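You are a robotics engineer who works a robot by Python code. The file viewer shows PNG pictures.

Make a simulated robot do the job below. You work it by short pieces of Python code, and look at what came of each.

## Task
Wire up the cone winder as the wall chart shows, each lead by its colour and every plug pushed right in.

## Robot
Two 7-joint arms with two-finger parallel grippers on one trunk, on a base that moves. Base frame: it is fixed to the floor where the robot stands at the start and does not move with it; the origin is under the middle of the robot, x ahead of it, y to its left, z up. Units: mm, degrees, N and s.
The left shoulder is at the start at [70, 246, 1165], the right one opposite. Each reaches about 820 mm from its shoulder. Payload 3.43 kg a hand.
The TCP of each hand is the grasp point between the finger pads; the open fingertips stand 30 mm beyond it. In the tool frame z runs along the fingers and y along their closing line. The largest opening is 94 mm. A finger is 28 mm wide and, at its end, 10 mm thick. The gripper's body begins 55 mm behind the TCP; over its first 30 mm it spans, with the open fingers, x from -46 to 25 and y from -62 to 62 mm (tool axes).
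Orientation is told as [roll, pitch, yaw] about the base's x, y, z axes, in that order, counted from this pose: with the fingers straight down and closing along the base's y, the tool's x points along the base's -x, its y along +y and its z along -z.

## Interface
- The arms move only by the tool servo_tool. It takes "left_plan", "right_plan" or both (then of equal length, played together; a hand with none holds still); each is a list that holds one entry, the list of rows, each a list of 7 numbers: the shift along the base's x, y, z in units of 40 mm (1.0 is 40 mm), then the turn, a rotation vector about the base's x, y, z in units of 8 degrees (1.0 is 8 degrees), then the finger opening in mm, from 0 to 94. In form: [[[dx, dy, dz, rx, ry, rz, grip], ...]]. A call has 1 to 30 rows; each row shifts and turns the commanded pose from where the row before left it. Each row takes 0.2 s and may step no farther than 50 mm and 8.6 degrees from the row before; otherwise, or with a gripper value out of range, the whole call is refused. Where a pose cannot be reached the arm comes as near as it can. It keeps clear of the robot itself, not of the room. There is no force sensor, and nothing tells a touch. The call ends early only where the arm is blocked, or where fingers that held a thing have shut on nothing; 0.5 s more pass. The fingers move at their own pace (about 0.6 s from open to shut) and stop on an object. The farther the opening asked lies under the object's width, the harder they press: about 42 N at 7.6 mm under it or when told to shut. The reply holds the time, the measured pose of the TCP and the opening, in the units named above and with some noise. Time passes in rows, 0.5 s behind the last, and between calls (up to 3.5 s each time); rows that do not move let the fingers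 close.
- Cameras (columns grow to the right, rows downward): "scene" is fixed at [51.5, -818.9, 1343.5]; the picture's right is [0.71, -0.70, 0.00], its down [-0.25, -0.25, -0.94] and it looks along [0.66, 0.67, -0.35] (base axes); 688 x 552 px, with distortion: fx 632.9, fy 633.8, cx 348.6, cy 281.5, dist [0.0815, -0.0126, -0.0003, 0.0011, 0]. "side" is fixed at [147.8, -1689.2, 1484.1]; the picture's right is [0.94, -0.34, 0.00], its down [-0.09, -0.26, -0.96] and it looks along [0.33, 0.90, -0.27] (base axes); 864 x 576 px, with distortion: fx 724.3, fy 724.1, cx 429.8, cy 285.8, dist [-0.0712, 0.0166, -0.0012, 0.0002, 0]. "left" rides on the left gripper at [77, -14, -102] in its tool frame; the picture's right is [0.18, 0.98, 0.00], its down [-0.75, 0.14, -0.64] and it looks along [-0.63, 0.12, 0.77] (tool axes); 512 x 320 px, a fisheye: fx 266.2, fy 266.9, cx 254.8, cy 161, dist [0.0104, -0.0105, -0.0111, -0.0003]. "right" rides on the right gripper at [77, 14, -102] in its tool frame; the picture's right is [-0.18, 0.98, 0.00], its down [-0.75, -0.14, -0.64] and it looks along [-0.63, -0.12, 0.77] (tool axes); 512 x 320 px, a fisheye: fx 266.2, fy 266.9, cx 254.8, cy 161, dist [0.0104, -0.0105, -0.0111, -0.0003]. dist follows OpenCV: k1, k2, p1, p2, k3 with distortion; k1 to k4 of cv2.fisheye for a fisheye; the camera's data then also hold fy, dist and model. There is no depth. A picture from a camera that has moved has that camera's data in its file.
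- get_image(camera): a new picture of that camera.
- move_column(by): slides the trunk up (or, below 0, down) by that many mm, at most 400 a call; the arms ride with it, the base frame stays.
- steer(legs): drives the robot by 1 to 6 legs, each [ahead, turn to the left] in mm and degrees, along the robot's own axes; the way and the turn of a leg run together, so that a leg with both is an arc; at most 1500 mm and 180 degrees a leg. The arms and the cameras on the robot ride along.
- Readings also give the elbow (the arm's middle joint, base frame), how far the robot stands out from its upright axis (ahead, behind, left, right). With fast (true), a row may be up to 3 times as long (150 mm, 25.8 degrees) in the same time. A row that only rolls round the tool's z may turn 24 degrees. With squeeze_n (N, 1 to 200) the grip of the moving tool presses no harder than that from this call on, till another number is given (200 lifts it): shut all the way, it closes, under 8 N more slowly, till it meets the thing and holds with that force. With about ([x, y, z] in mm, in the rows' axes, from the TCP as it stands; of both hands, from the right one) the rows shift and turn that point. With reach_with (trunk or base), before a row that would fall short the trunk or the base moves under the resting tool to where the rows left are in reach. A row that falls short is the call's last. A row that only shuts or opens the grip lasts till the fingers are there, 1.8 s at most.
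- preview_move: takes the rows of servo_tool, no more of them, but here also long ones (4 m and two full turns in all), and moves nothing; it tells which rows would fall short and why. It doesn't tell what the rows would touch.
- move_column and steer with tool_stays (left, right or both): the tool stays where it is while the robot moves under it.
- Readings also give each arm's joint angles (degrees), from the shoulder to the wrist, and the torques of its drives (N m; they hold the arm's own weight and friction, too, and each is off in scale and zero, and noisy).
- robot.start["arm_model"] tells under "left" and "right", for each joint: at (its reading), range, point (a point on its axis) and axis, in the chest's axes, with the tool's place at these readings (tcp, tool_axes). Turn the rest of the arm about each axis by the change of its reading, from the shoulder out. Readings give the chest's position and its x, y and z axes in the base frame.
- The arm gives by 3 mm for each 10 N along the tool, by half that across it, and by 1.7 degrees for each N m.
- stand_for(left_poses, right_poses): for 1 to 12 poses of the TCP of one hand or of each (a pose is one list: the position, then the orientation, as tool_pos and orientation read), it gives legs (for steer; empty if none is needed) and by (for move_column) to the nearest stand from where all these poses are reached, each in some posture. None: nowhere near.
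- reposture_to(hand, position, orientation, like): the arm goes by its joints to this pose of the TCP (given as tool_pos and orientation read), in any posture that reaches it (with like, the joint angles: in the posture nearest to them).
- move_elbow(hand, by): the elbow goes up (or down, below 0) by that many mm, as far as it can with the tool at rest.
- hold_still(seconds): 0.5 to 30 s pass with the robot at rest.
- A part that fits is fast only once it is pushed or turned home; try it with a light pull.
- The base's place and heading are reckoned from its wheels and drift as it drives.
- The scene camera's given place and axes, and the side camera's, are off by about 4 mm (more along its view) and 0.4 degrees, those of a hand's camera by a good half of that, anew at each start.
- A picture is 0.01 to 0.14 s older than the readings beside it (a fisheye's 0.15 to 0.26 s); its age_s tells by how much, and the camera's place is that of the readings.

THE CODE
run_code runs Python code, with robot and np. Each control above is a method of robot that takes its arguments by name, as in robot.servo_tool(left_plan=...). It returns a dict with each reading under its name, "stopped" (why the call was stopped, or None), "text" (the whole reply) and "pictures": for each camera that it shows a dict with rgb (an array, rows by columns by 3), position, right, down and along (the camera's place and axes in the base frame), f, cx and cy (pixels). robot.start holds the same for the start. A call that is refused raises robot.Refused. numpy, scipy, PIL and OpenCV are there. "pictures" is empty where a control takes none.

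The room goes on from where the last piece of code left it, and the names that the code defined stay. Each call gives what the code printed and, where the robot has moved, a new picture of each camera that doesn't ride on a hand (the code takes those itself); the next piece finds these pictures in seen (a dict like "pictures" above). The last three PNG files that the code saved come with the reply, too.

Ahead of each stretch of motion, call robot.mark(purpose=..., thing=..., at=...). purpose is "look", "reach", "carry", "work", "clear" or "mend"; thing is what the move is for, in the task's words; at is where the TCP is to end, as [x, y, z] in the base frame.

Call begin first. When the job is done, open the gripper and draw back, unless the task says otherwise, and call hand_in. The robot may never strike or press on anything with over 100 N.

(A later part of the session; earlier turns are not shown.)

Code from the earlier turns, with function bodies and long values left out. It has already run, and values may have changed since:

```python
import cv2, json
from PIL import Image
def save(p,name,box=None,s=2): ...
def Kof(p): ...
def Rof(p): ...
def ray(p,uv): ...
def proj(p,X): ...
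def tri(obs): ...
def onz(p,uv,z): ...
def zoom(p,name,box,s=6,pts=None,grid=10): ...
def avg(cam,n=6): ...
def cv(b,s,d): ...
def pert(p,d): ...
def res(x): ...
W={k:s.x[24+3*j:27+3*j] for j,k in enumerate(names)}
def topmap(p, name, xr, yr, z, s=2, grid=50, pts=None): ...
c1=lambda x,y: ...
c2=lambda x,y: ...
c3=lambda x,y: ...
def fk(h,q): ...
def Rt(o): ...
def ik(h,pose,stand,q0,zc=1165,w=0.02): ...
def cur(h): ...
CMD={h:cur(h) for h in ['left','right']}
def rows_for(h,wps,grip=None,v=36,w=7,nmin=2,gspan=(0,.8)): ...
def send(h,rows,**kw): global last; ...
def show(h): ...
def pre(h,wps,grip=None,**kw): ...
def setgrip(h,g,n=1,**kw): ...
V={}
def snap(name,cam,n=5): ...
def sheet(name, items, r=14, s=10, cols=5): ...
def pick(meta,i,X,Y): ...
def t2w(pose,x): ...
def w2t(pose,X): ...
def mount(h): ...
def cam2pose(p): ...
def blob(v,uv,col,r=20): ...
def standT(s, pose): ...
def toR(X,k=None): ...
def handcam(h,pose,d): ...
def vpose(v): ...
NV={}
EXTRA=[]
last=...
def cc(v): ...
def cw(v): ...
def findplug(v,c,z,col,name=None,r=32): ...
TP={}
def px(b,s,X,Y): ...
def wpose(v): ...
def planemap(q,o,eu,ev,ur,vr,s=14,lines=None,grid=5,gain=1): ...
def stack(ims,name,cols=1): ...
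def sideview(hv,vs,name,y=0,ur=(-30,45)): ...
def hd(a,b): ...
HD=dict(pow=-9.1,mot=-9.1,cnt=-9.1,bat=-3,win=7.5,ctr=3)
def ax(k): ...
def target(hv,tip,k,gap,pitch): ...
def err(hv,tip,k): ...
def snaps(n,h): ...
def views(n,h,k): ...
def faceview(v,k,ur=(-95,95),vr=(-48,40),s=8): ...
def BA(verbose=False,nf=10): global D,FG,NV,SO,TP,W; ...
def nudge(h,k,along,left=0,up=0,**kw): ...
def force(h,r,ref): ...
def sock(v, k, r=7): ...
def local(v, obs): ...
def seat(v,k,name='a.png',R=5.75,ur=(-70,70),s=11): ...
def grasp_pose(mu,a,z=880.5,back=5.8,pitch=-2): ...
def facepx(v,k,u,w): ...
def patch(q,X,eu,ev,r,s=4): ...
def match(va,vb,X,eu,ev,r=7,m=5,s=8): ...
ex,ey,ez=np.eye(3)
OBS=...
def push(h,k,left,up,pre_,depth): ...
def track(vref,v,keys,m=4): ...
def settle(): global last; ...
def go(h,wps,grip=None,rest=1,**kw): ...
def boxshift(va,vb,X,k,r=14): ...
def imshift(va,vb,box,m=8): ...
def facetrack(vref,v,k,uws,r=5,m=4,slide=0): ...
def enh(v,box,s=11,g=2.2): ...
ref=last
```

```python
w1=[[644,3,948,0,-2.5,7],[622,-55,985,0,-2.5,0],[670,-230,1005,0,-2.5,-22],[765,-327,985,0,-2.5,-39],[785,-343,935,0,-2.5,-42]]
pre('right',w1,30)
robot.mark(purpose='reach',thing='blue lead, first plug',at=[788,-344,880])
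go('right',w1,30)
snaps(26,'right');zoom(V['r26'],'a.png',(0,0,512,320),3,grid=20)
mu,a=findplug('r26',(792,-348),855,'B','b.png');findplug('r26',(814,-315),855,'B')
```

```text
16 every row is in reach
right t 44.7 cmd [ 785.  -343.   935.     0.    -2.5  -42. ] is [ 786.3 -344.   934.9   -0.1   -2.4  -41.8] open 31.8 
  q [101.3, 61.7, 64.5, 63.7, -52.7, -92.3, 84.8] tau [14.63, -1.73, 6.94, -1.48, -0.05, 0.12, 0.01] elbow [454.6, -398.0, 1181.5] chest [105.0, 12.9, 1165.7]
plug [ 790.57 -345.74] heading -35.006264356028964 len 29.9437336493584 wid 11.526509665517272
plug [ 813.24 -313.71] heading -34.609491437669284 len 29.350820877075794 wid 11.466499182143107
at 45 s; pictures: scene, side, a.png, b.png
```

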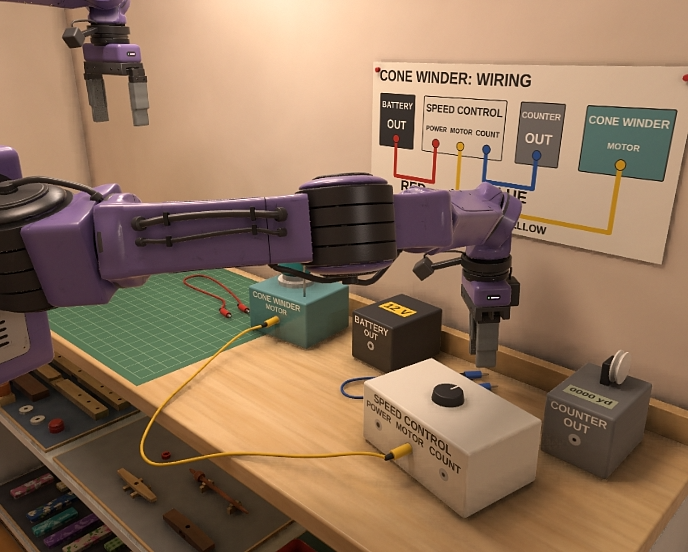

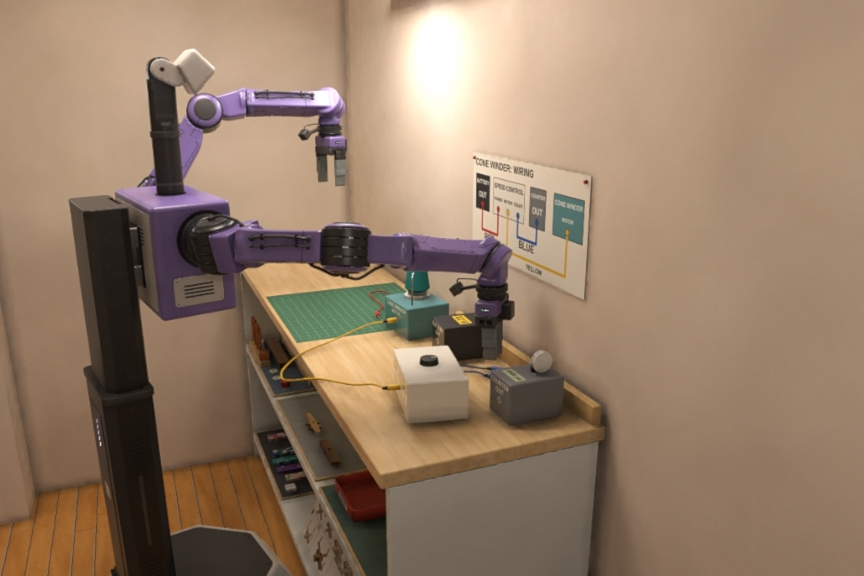

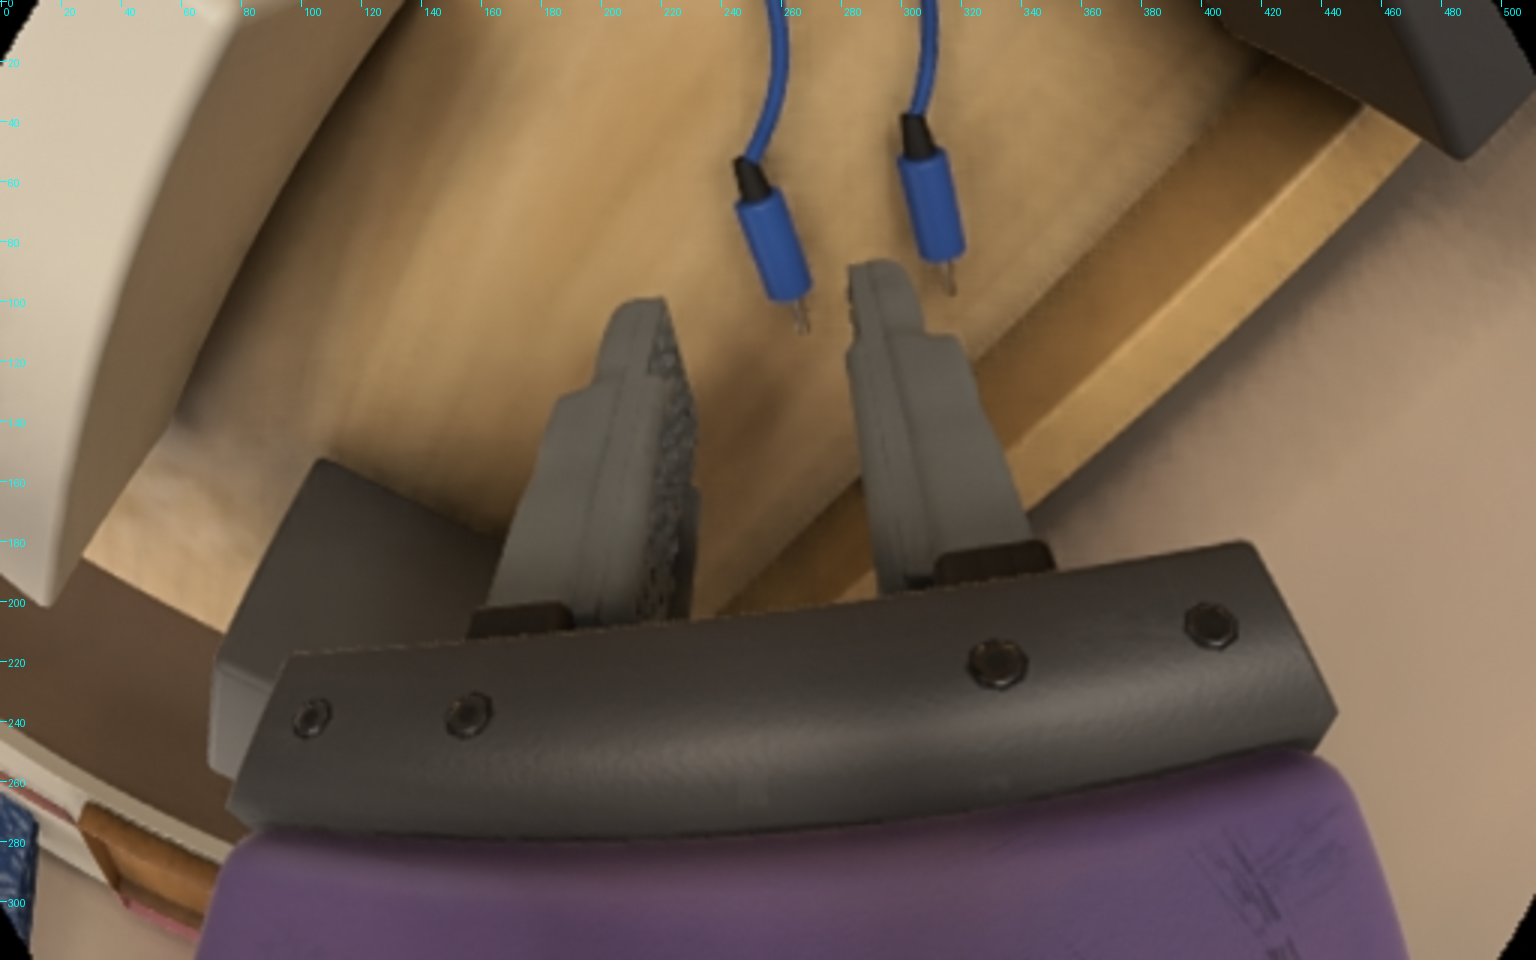

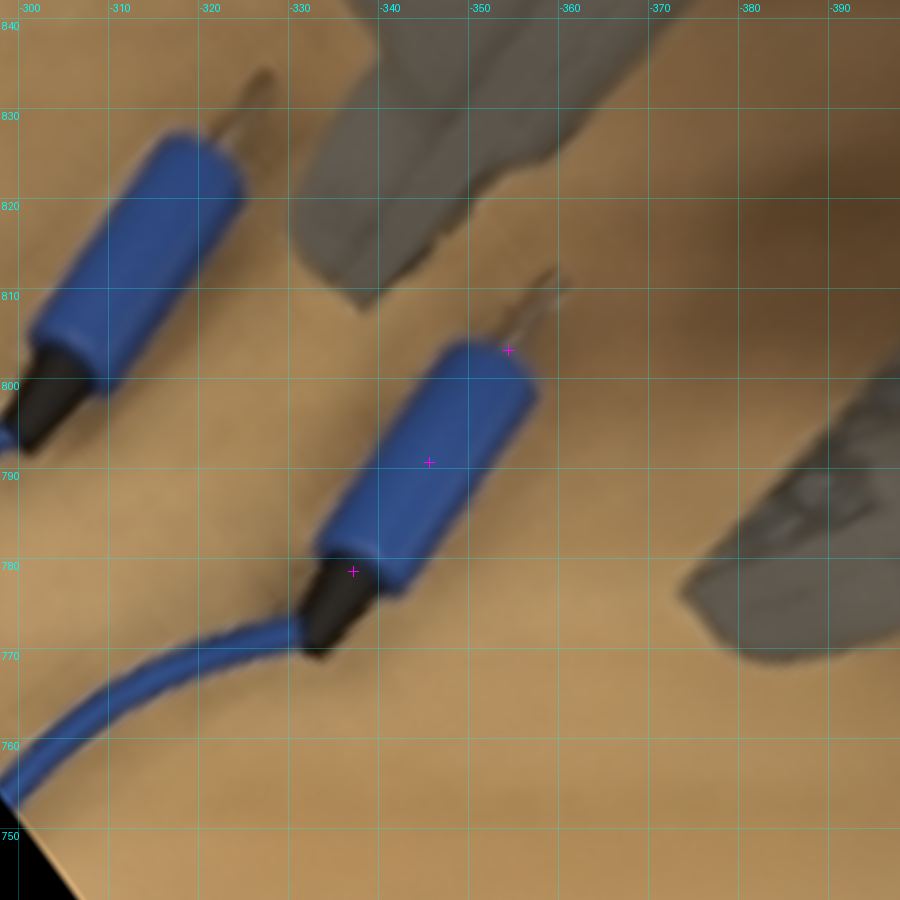

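```python
g=grasp_pose(mu,a,z=880.2,back=7.2);print(g)
robot.mark(purpose='reach',thing='blue lead, first plug',at=g[:3].tolist())
go('right',[g+[0,-.3,22,0,0,-.5],g],v=22)
snap('r27','right');snap('s27','scene')
mu2,a2=findplug('r27',mu,855,'B');rel=w2t(CMD['right'],np.r_[mu2,855]);print('in tool',rel)
if -8.5<rel[0]<-4.5 and abs(rel[1])<4:
    setgrip('right',0,2);snaps(28,'right');zoom(V['r28'],'a.png',(180,50,340,180),7);zoom(V['s28'],'b.png',(440,340,530,410),12)
zoom(V['r27'],'c.png',(180,50,340,180),7)
```

```text
[ 784.67 -341.61  880.2     0.     -2.    -35.01]
right t 46.2 cmd [ 784.67 -341.61  880.2     0.     -2.    -35.01] is [ 786.4 -341.3  881.    -0.1   -2.   -35.1] open 31.5 
  q [95.3, 59.6, 63.2, 61.2, -53.9, -84.0, 74.0] tau [13.89, -0.72, 6.67, -2.21, 0.05, 0.14, -0.06] elbow [461.3, -387.4, 1165.8] chest [104.8, 12.9, 1165.7]
plug [ 791.44 -347.2 ] heading -35.525911441439796 len 29.990863633244757 wid 11.605408917202116
in tool [-7.87 -0.7  25.49]
right t 47.4 cmd [ 784.67 -341.61  880.2     0.     -2.    -35.01] is [ 786.6 -341.3  881.    -0.1   -2.   -35.1] open 10.4 
  q [95.3, 59.5, 63.2, 61.1, -53.8, -84.0, 73.9] tau [14.25, -0.46, 6.65, -1.65, -0.02, -0.05, -0.03] elbow [465.0, -387.8, 1167.6] chest [104.9, 12.9, 1165.7]
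at 47 s; pictures: scene, side, a.png, b.png, c.png
```

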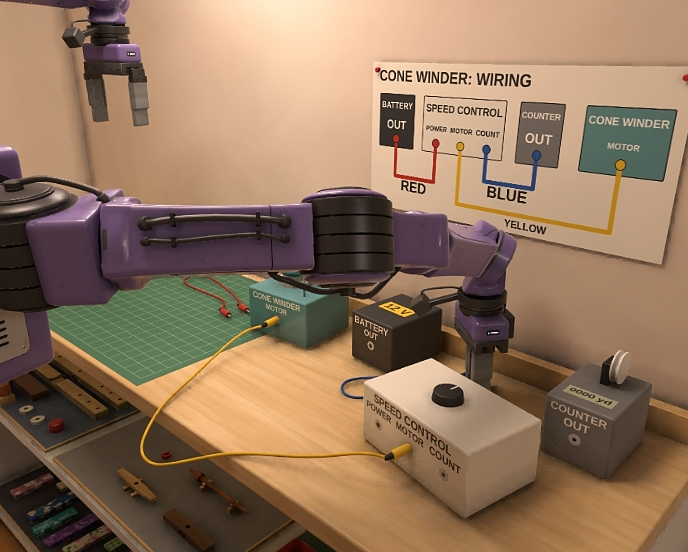

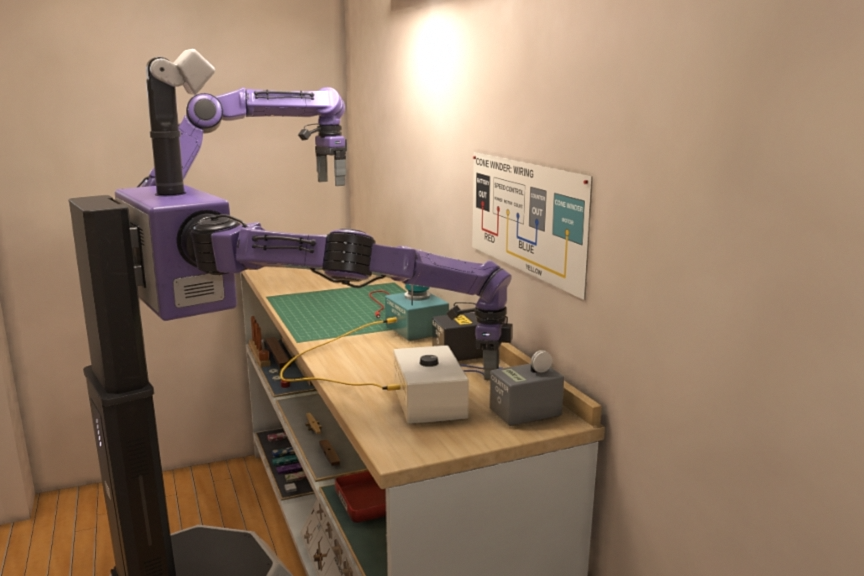

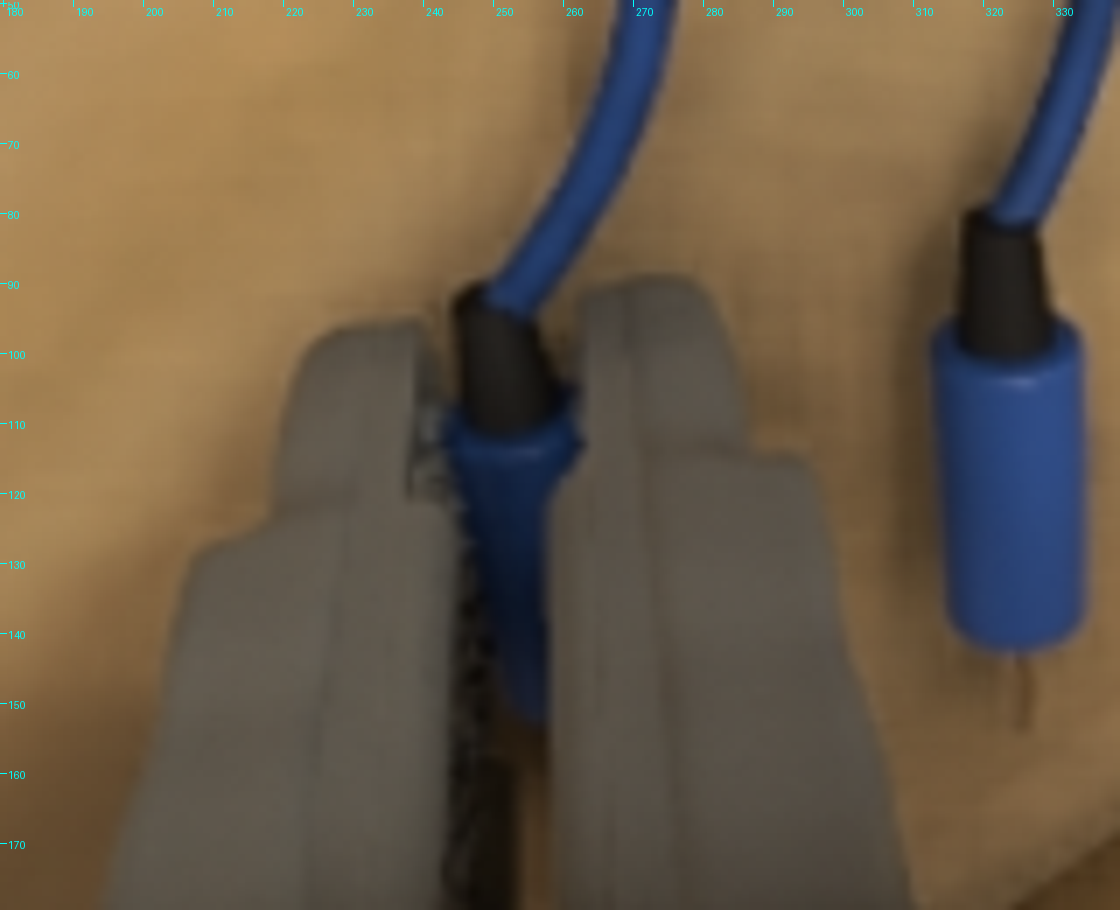

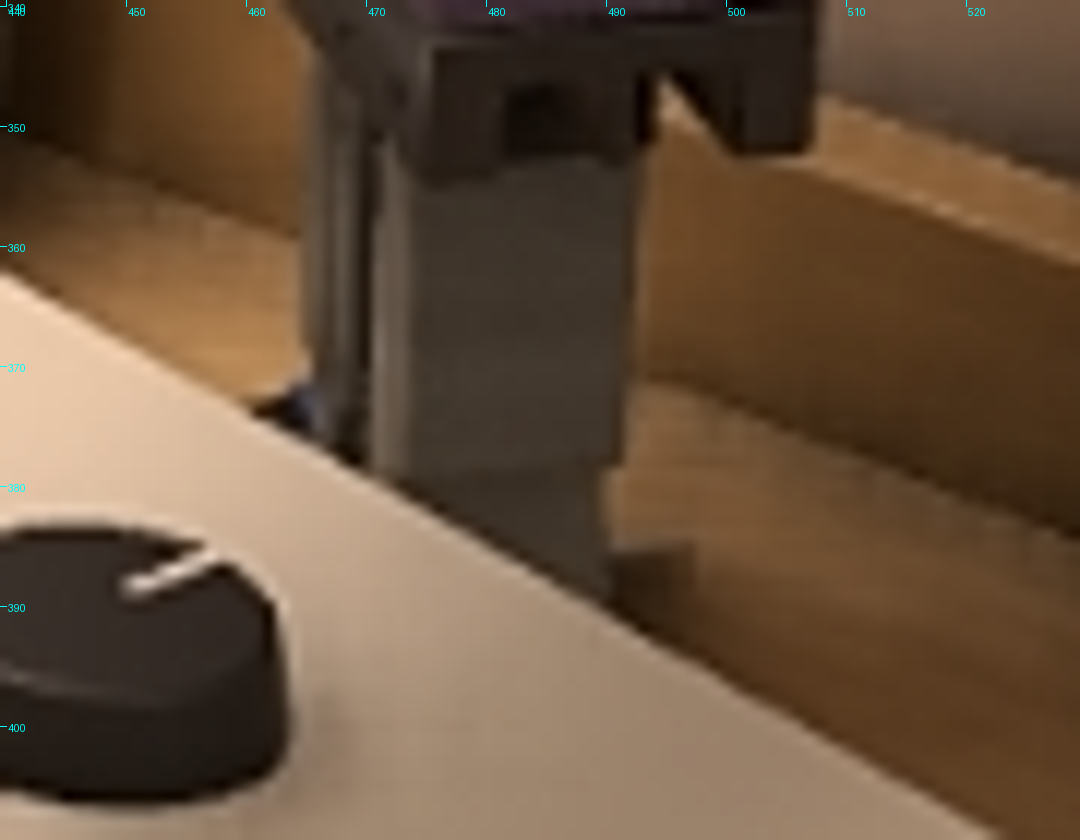

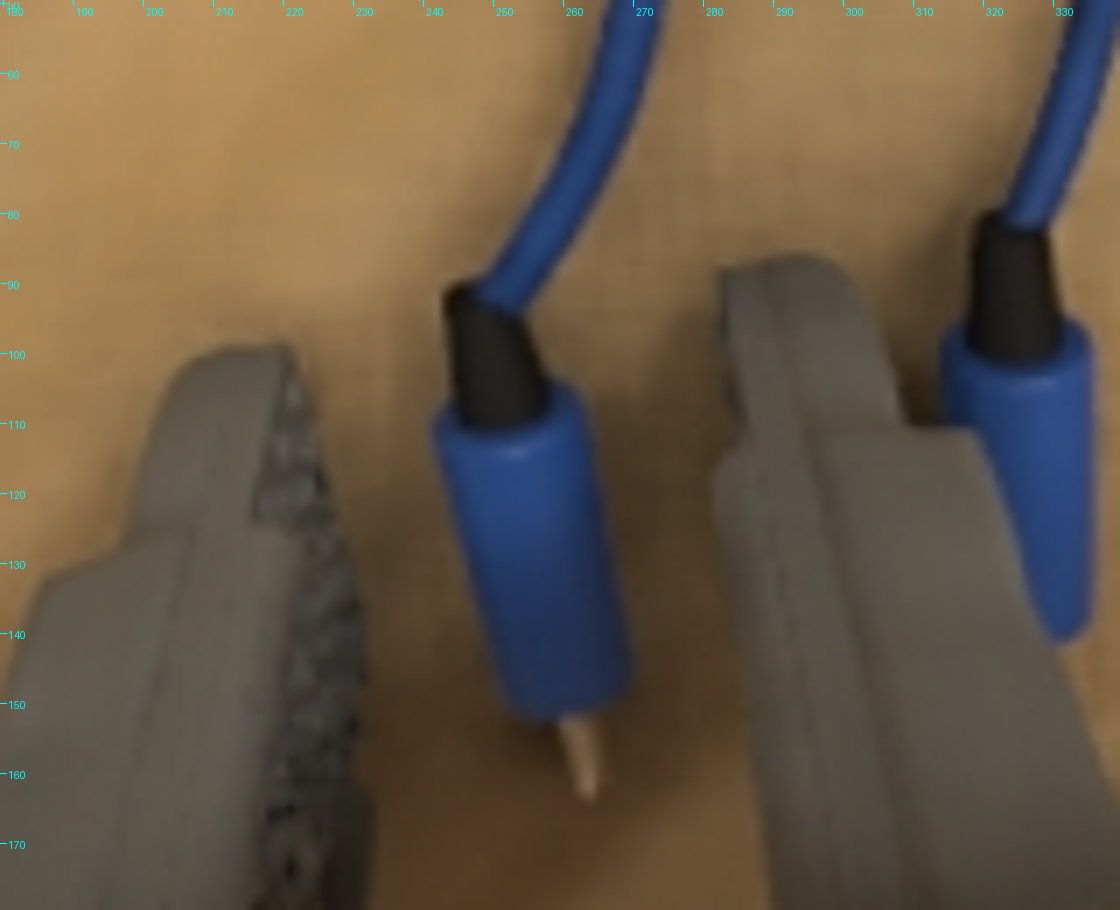

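```python
w1=[[778,-347,925,0,-2,-35],[742,-430,985,0,-2,-35],[688,-535,985,0,-2,-34],[674,-562,922,0,-2,-32]]
pre('right',w1)
robot.mark(purpose='carry',thing='blue plug to the counter OUT socket',at=[681,-532,914])
go('right',w1,v=28)
snaps(29,'right');views(29,'right','ctr');sideview('r29',['s29','d29'],'c.png')
```

```text
12 every row is in reach
right t 50.8 cmd [ 674. -562.  922.    0.   -2.  -32.] is [ 676.  -563.4  920.5   -0.2   -2.   -31.9] open 10.4 
  q [109.7, 88.2, 59.5, 63.8, -57.3, -94.4, 50.8] tau [7.34, -4.8, 7.34, -0.98, 0.08, 0.12, -0.07] elbow [350.8, -475.8, 1161.9] chest [105.4, 12.3, 1164.3]
s (517, 407, 597, 471) 10
d (463, 379, 513, 419) 16
at 51 s; pictures: scene, side, a.png, b.png, c.png
```

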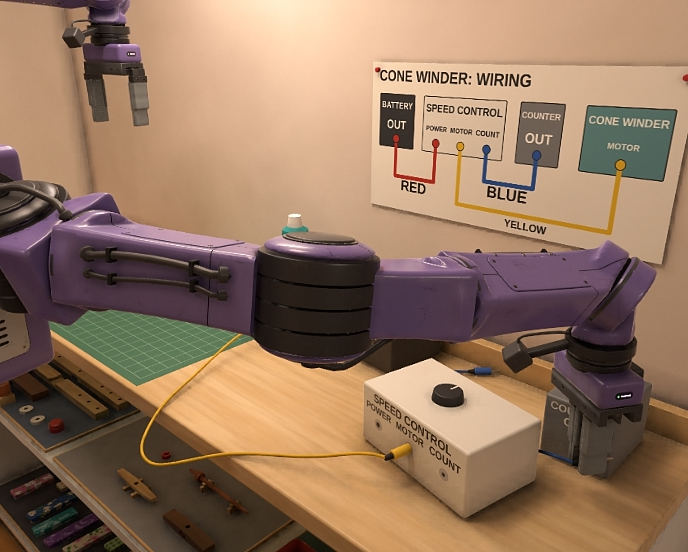

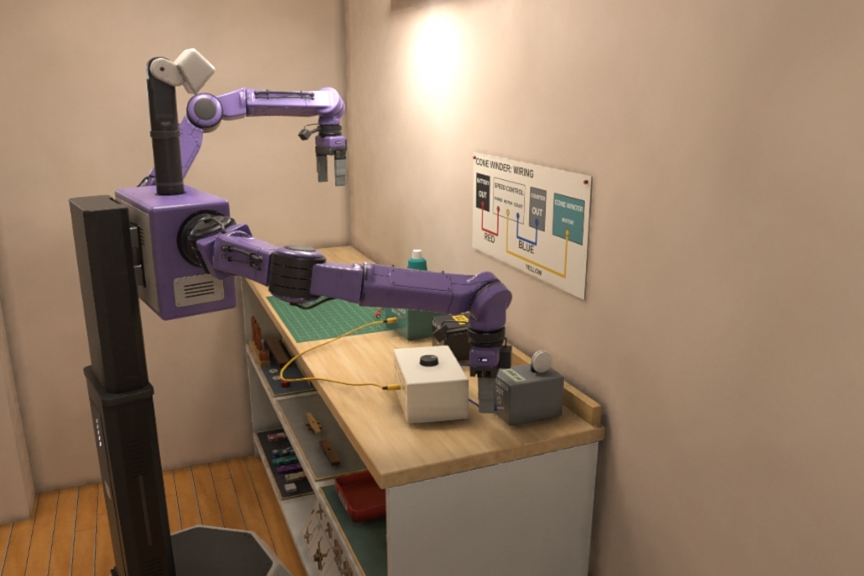

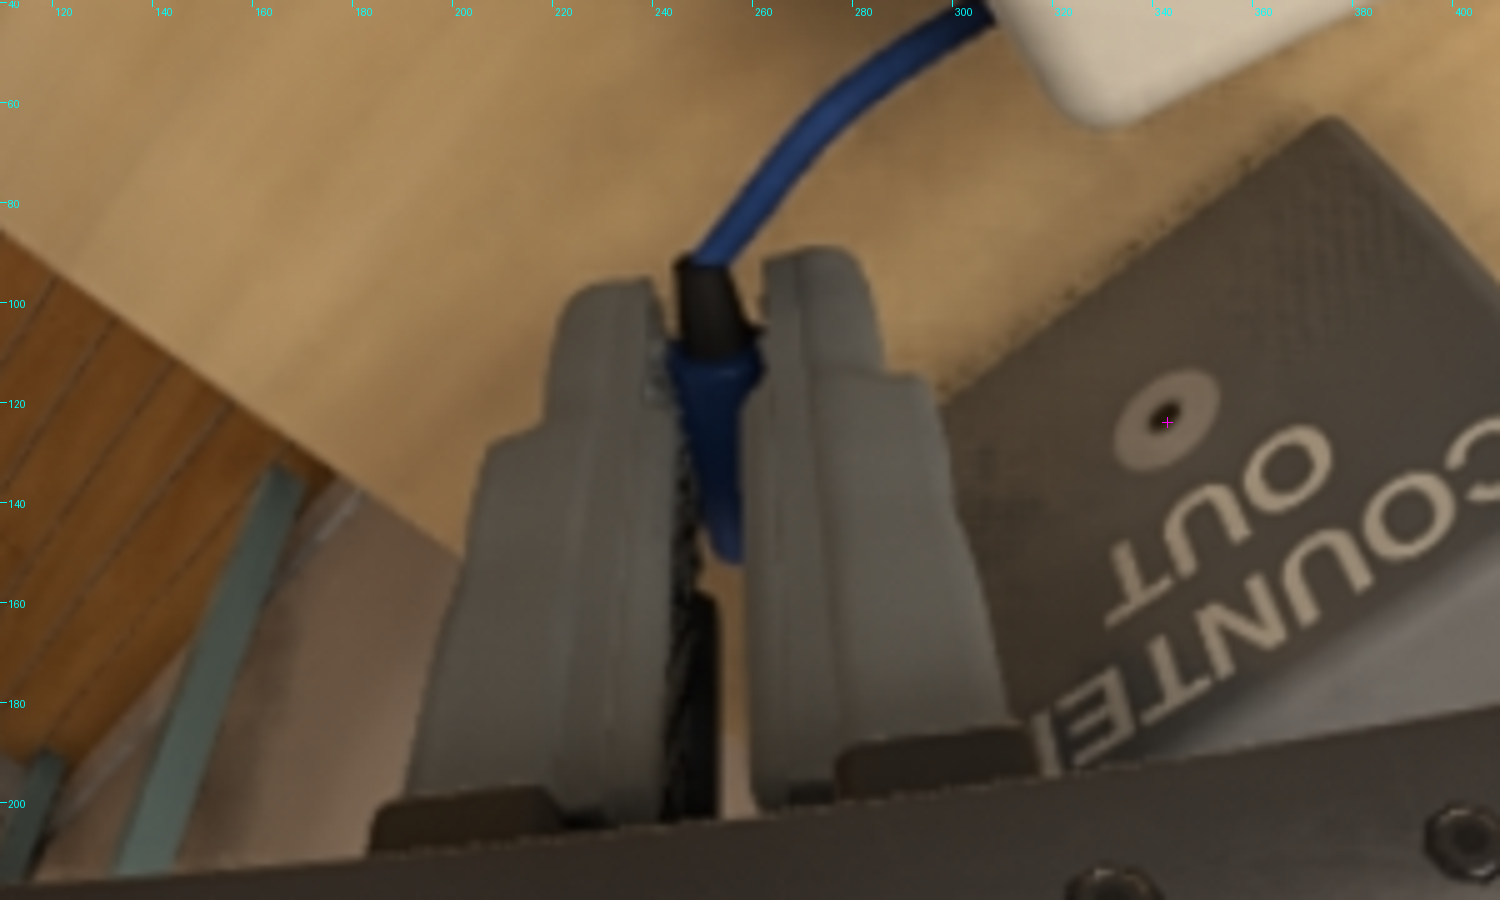

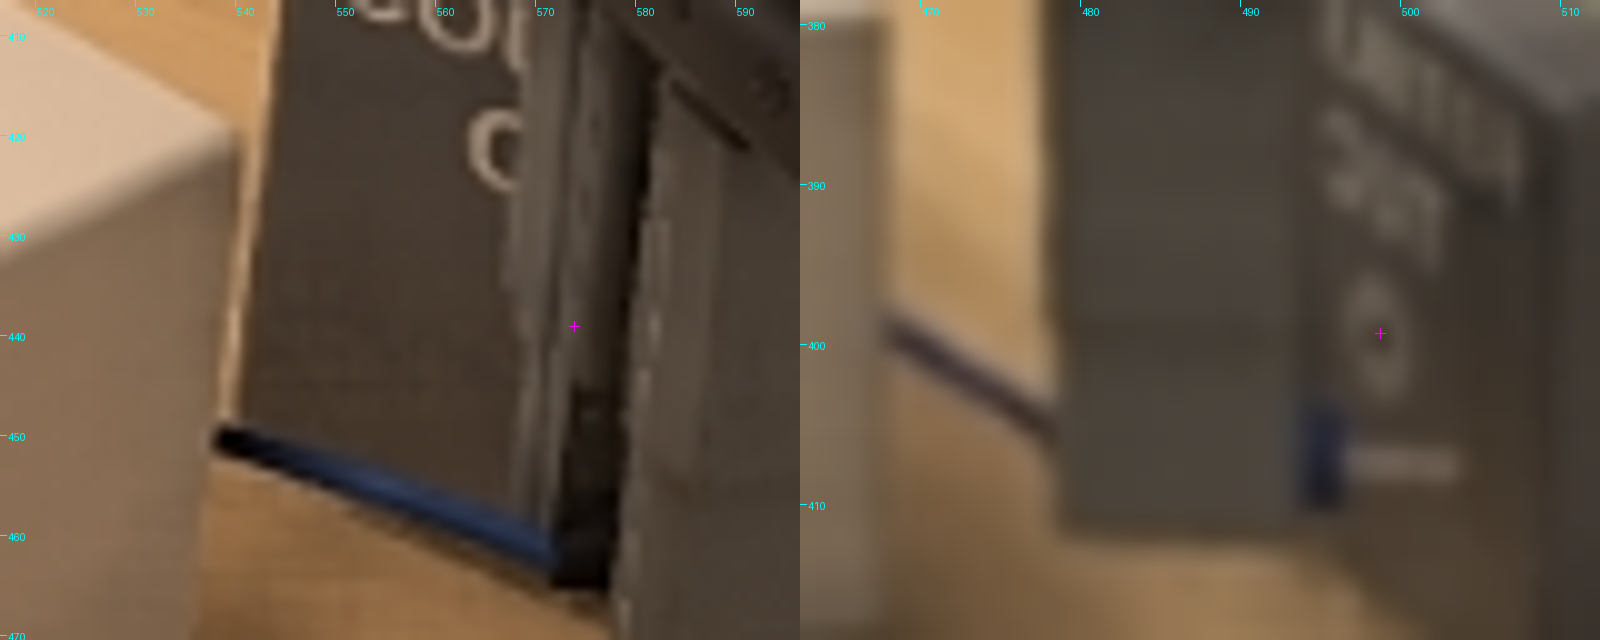

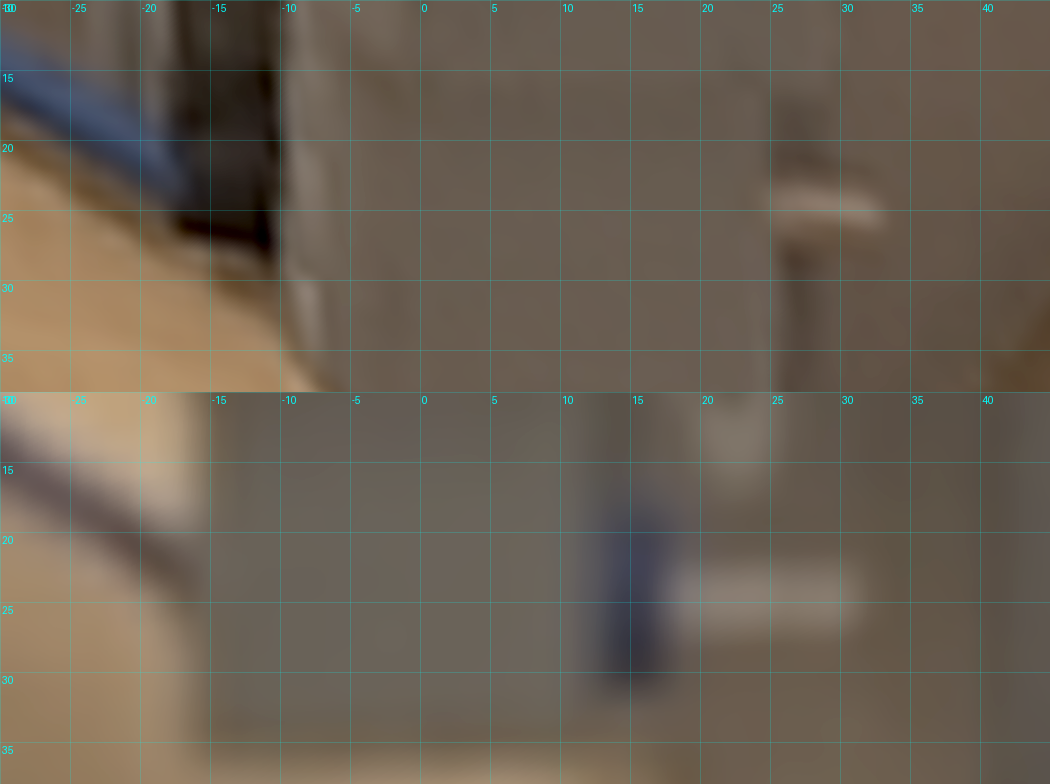

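```python
def sidepx(hv,v,u,w):
    return tuple(proj(cw(v),t2w(wpose(hv),[-u,0,w])))
OBS+=[('r29','ctr',px((110,40),5,1166,418),.3),
('r29',('T','right','B2tail'),(249.2,92.9),1),('r29',('T','right','B2tip'),(264.4,163.2),.8),
('s29',('T','right','B2tail'),sidepx('r29','s29',-17.2,23.3),.7),('s29',('T','right','B2tip'),sidepx('r29','s29',32.5,25.5),.4),('d29',('T','right','B2tip'),sidepx('r29','d29',31.4,24.8),.25),
('d29',('F','right',-1,-1,0),px((463,379),16,500,527),.8)]
# lettering on the counter's face, scene camera against hand camera
for i,(u,w) in enumerate([(-28,-35),(-14,-35),(0,-35),(14,-35),(-10,-20),(7,-20)]):
    X=W['ctr']-ax('ctr')[1]*u+[0,0,-w];a_,b_,d,mx=match('s0','r29',X,ax('ctr')[1],ez,r=7,m=4);print(u,w,d,round(mx,2))
    if mx>.75:
        n='u%d'%i;W[n]=X;OBS+=[('s0',n,a_,.3),('r29',n,b_,.5)];EXTRA.append(lambda w,n=n:((w[n]-w['ctr'])@ax('ctr')[0]-.3)/.5)
BA(nf=20);tip=TP[('T','right','B2tip')];print(TP,NV['r29'],W['ctr']);e=err('r29',tip,'ctr')
stack([faceview('r29','ctr',(-60,60)),faceview('s0','ctr',(-60,60))],'c.png',2);sideview('r29',['s29','d29'],'b.png')
```

```text
-28 -35 [ 0.12 -0.75] 0.96
-14 -35 [ 0.12 -0.75] 0.96
0 -35 [ 0.   -0.75] 0.95
14 -35 [ 0. -1.] 0.92
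-10 -20 [ 0.   -0.88] 0.97
7 -20 [ 0.   -0.88] 0.96
  big ('s0', 'Y1') [ 1.35 -0.03]
  big ('s5', ('F', 'right', 1, -1, 0)) [-0.14 -1.75]
cost 69.47412659434295 301
{('T', 'right', 'Y1tail'): array([16.71, -0.1 , 23.35]), ('T', 'right', 'Y1tip'): array([-27.7 ,  -0.1 ,  24.08]), ('T', 'right', 'Y2tail'): array([20.09, -0.02, 22.47]), ('T', 'right', 'Y2tip'): array([-24.28,  -0.04,  24.59]), ('T', 'right', 'B2tail'): array([17.  , -0.03, 23.52]), ('T', 'right', 'B2tip'): array([-31.85,  -0.17,  25.22])} [ 0.09  0.01  0.37  0.03 -0.   -0.06] [ 714.01 -533.28  889.76]
tip - socket (along, left, up) [-16.05 -50.76   7.35] ori [ -0.17  -2.02 -32.26]
at 51 s; pictures: c.png, b.png
```

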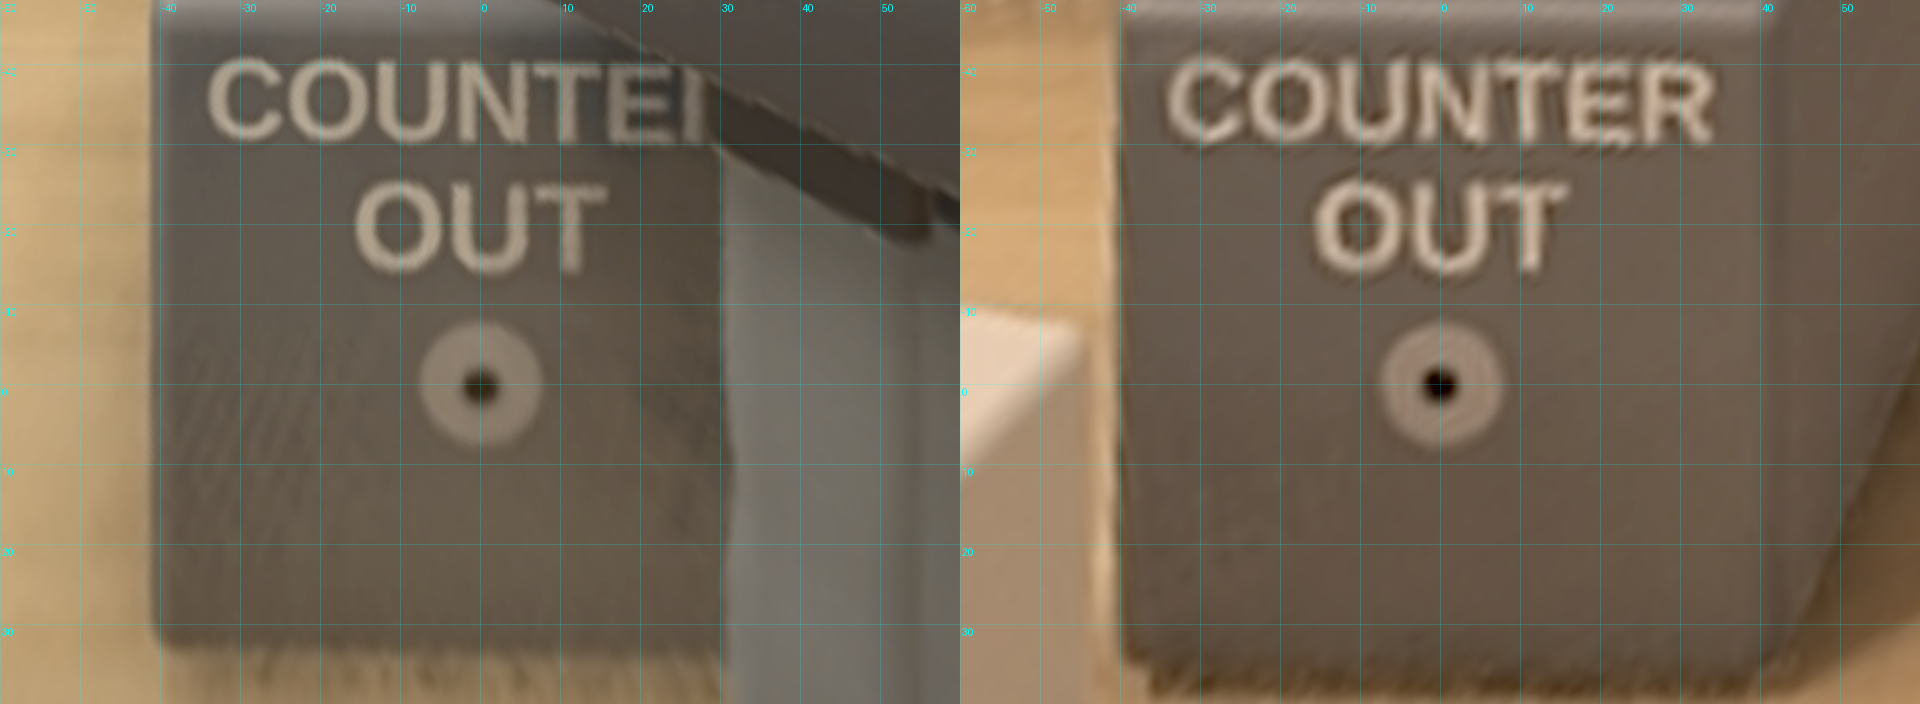

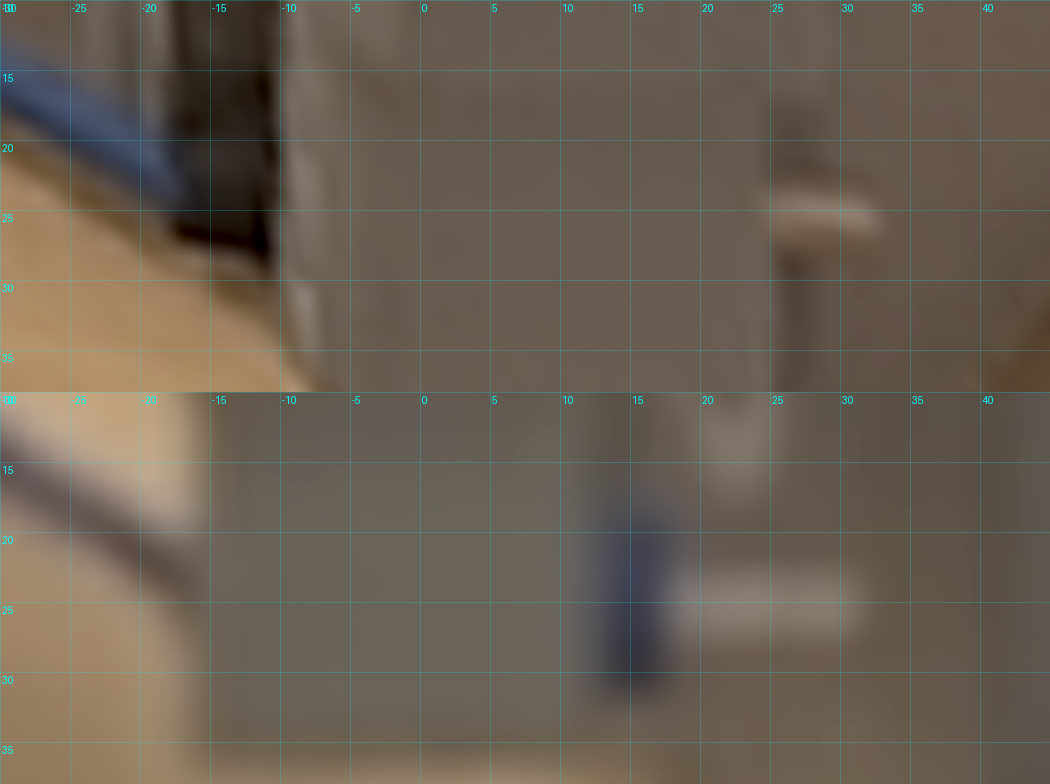

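```python
HD['ctr']=2.4;tip=np.array([-31.85,-.1,25.35])
t=target('r29',tip,'ctr',3.5,-2.1);print(t)
mid=t.copy();mid[:3]+=-ax('ctr')[0]*3.5-ax('ctr')[1]*5+[0,0,1];mid[5]-=5
go('right',[mid,t],v=10,w=6,rest=2)
snaps(30,'right');views(30,'right','ctr')
stack([faceview('r30','ctr',(-60,60)),faceview('r29','ctr',(-60,60))],'c.png',2)
```

```text
[ 678.68 -529.56  914.73    0.17   -2.08    2.66]
right t 53.0 cmd [ 678.68 -529.56  914.73    0.17   -2.08    2.66] is [ 679.4 -532.4  913.1    0.    -1.7    2.9] open 10.4 
  q [110.1, 88.5, 58.5, 69.0, -57.4, -93.0, 20.1] tau [7.97, -7.08, 8.17, 0.67, 0.94, 0.44, 0.0] elbow [349.3, -477.9, 1161.9] chest [104.2, 12.1, 1165.7]
s (517, 407, 597, 471) 10
d (463, 379, 513, 419) 16
at 53 s; pictures: scene, side, a.png, b.png, c.png
```

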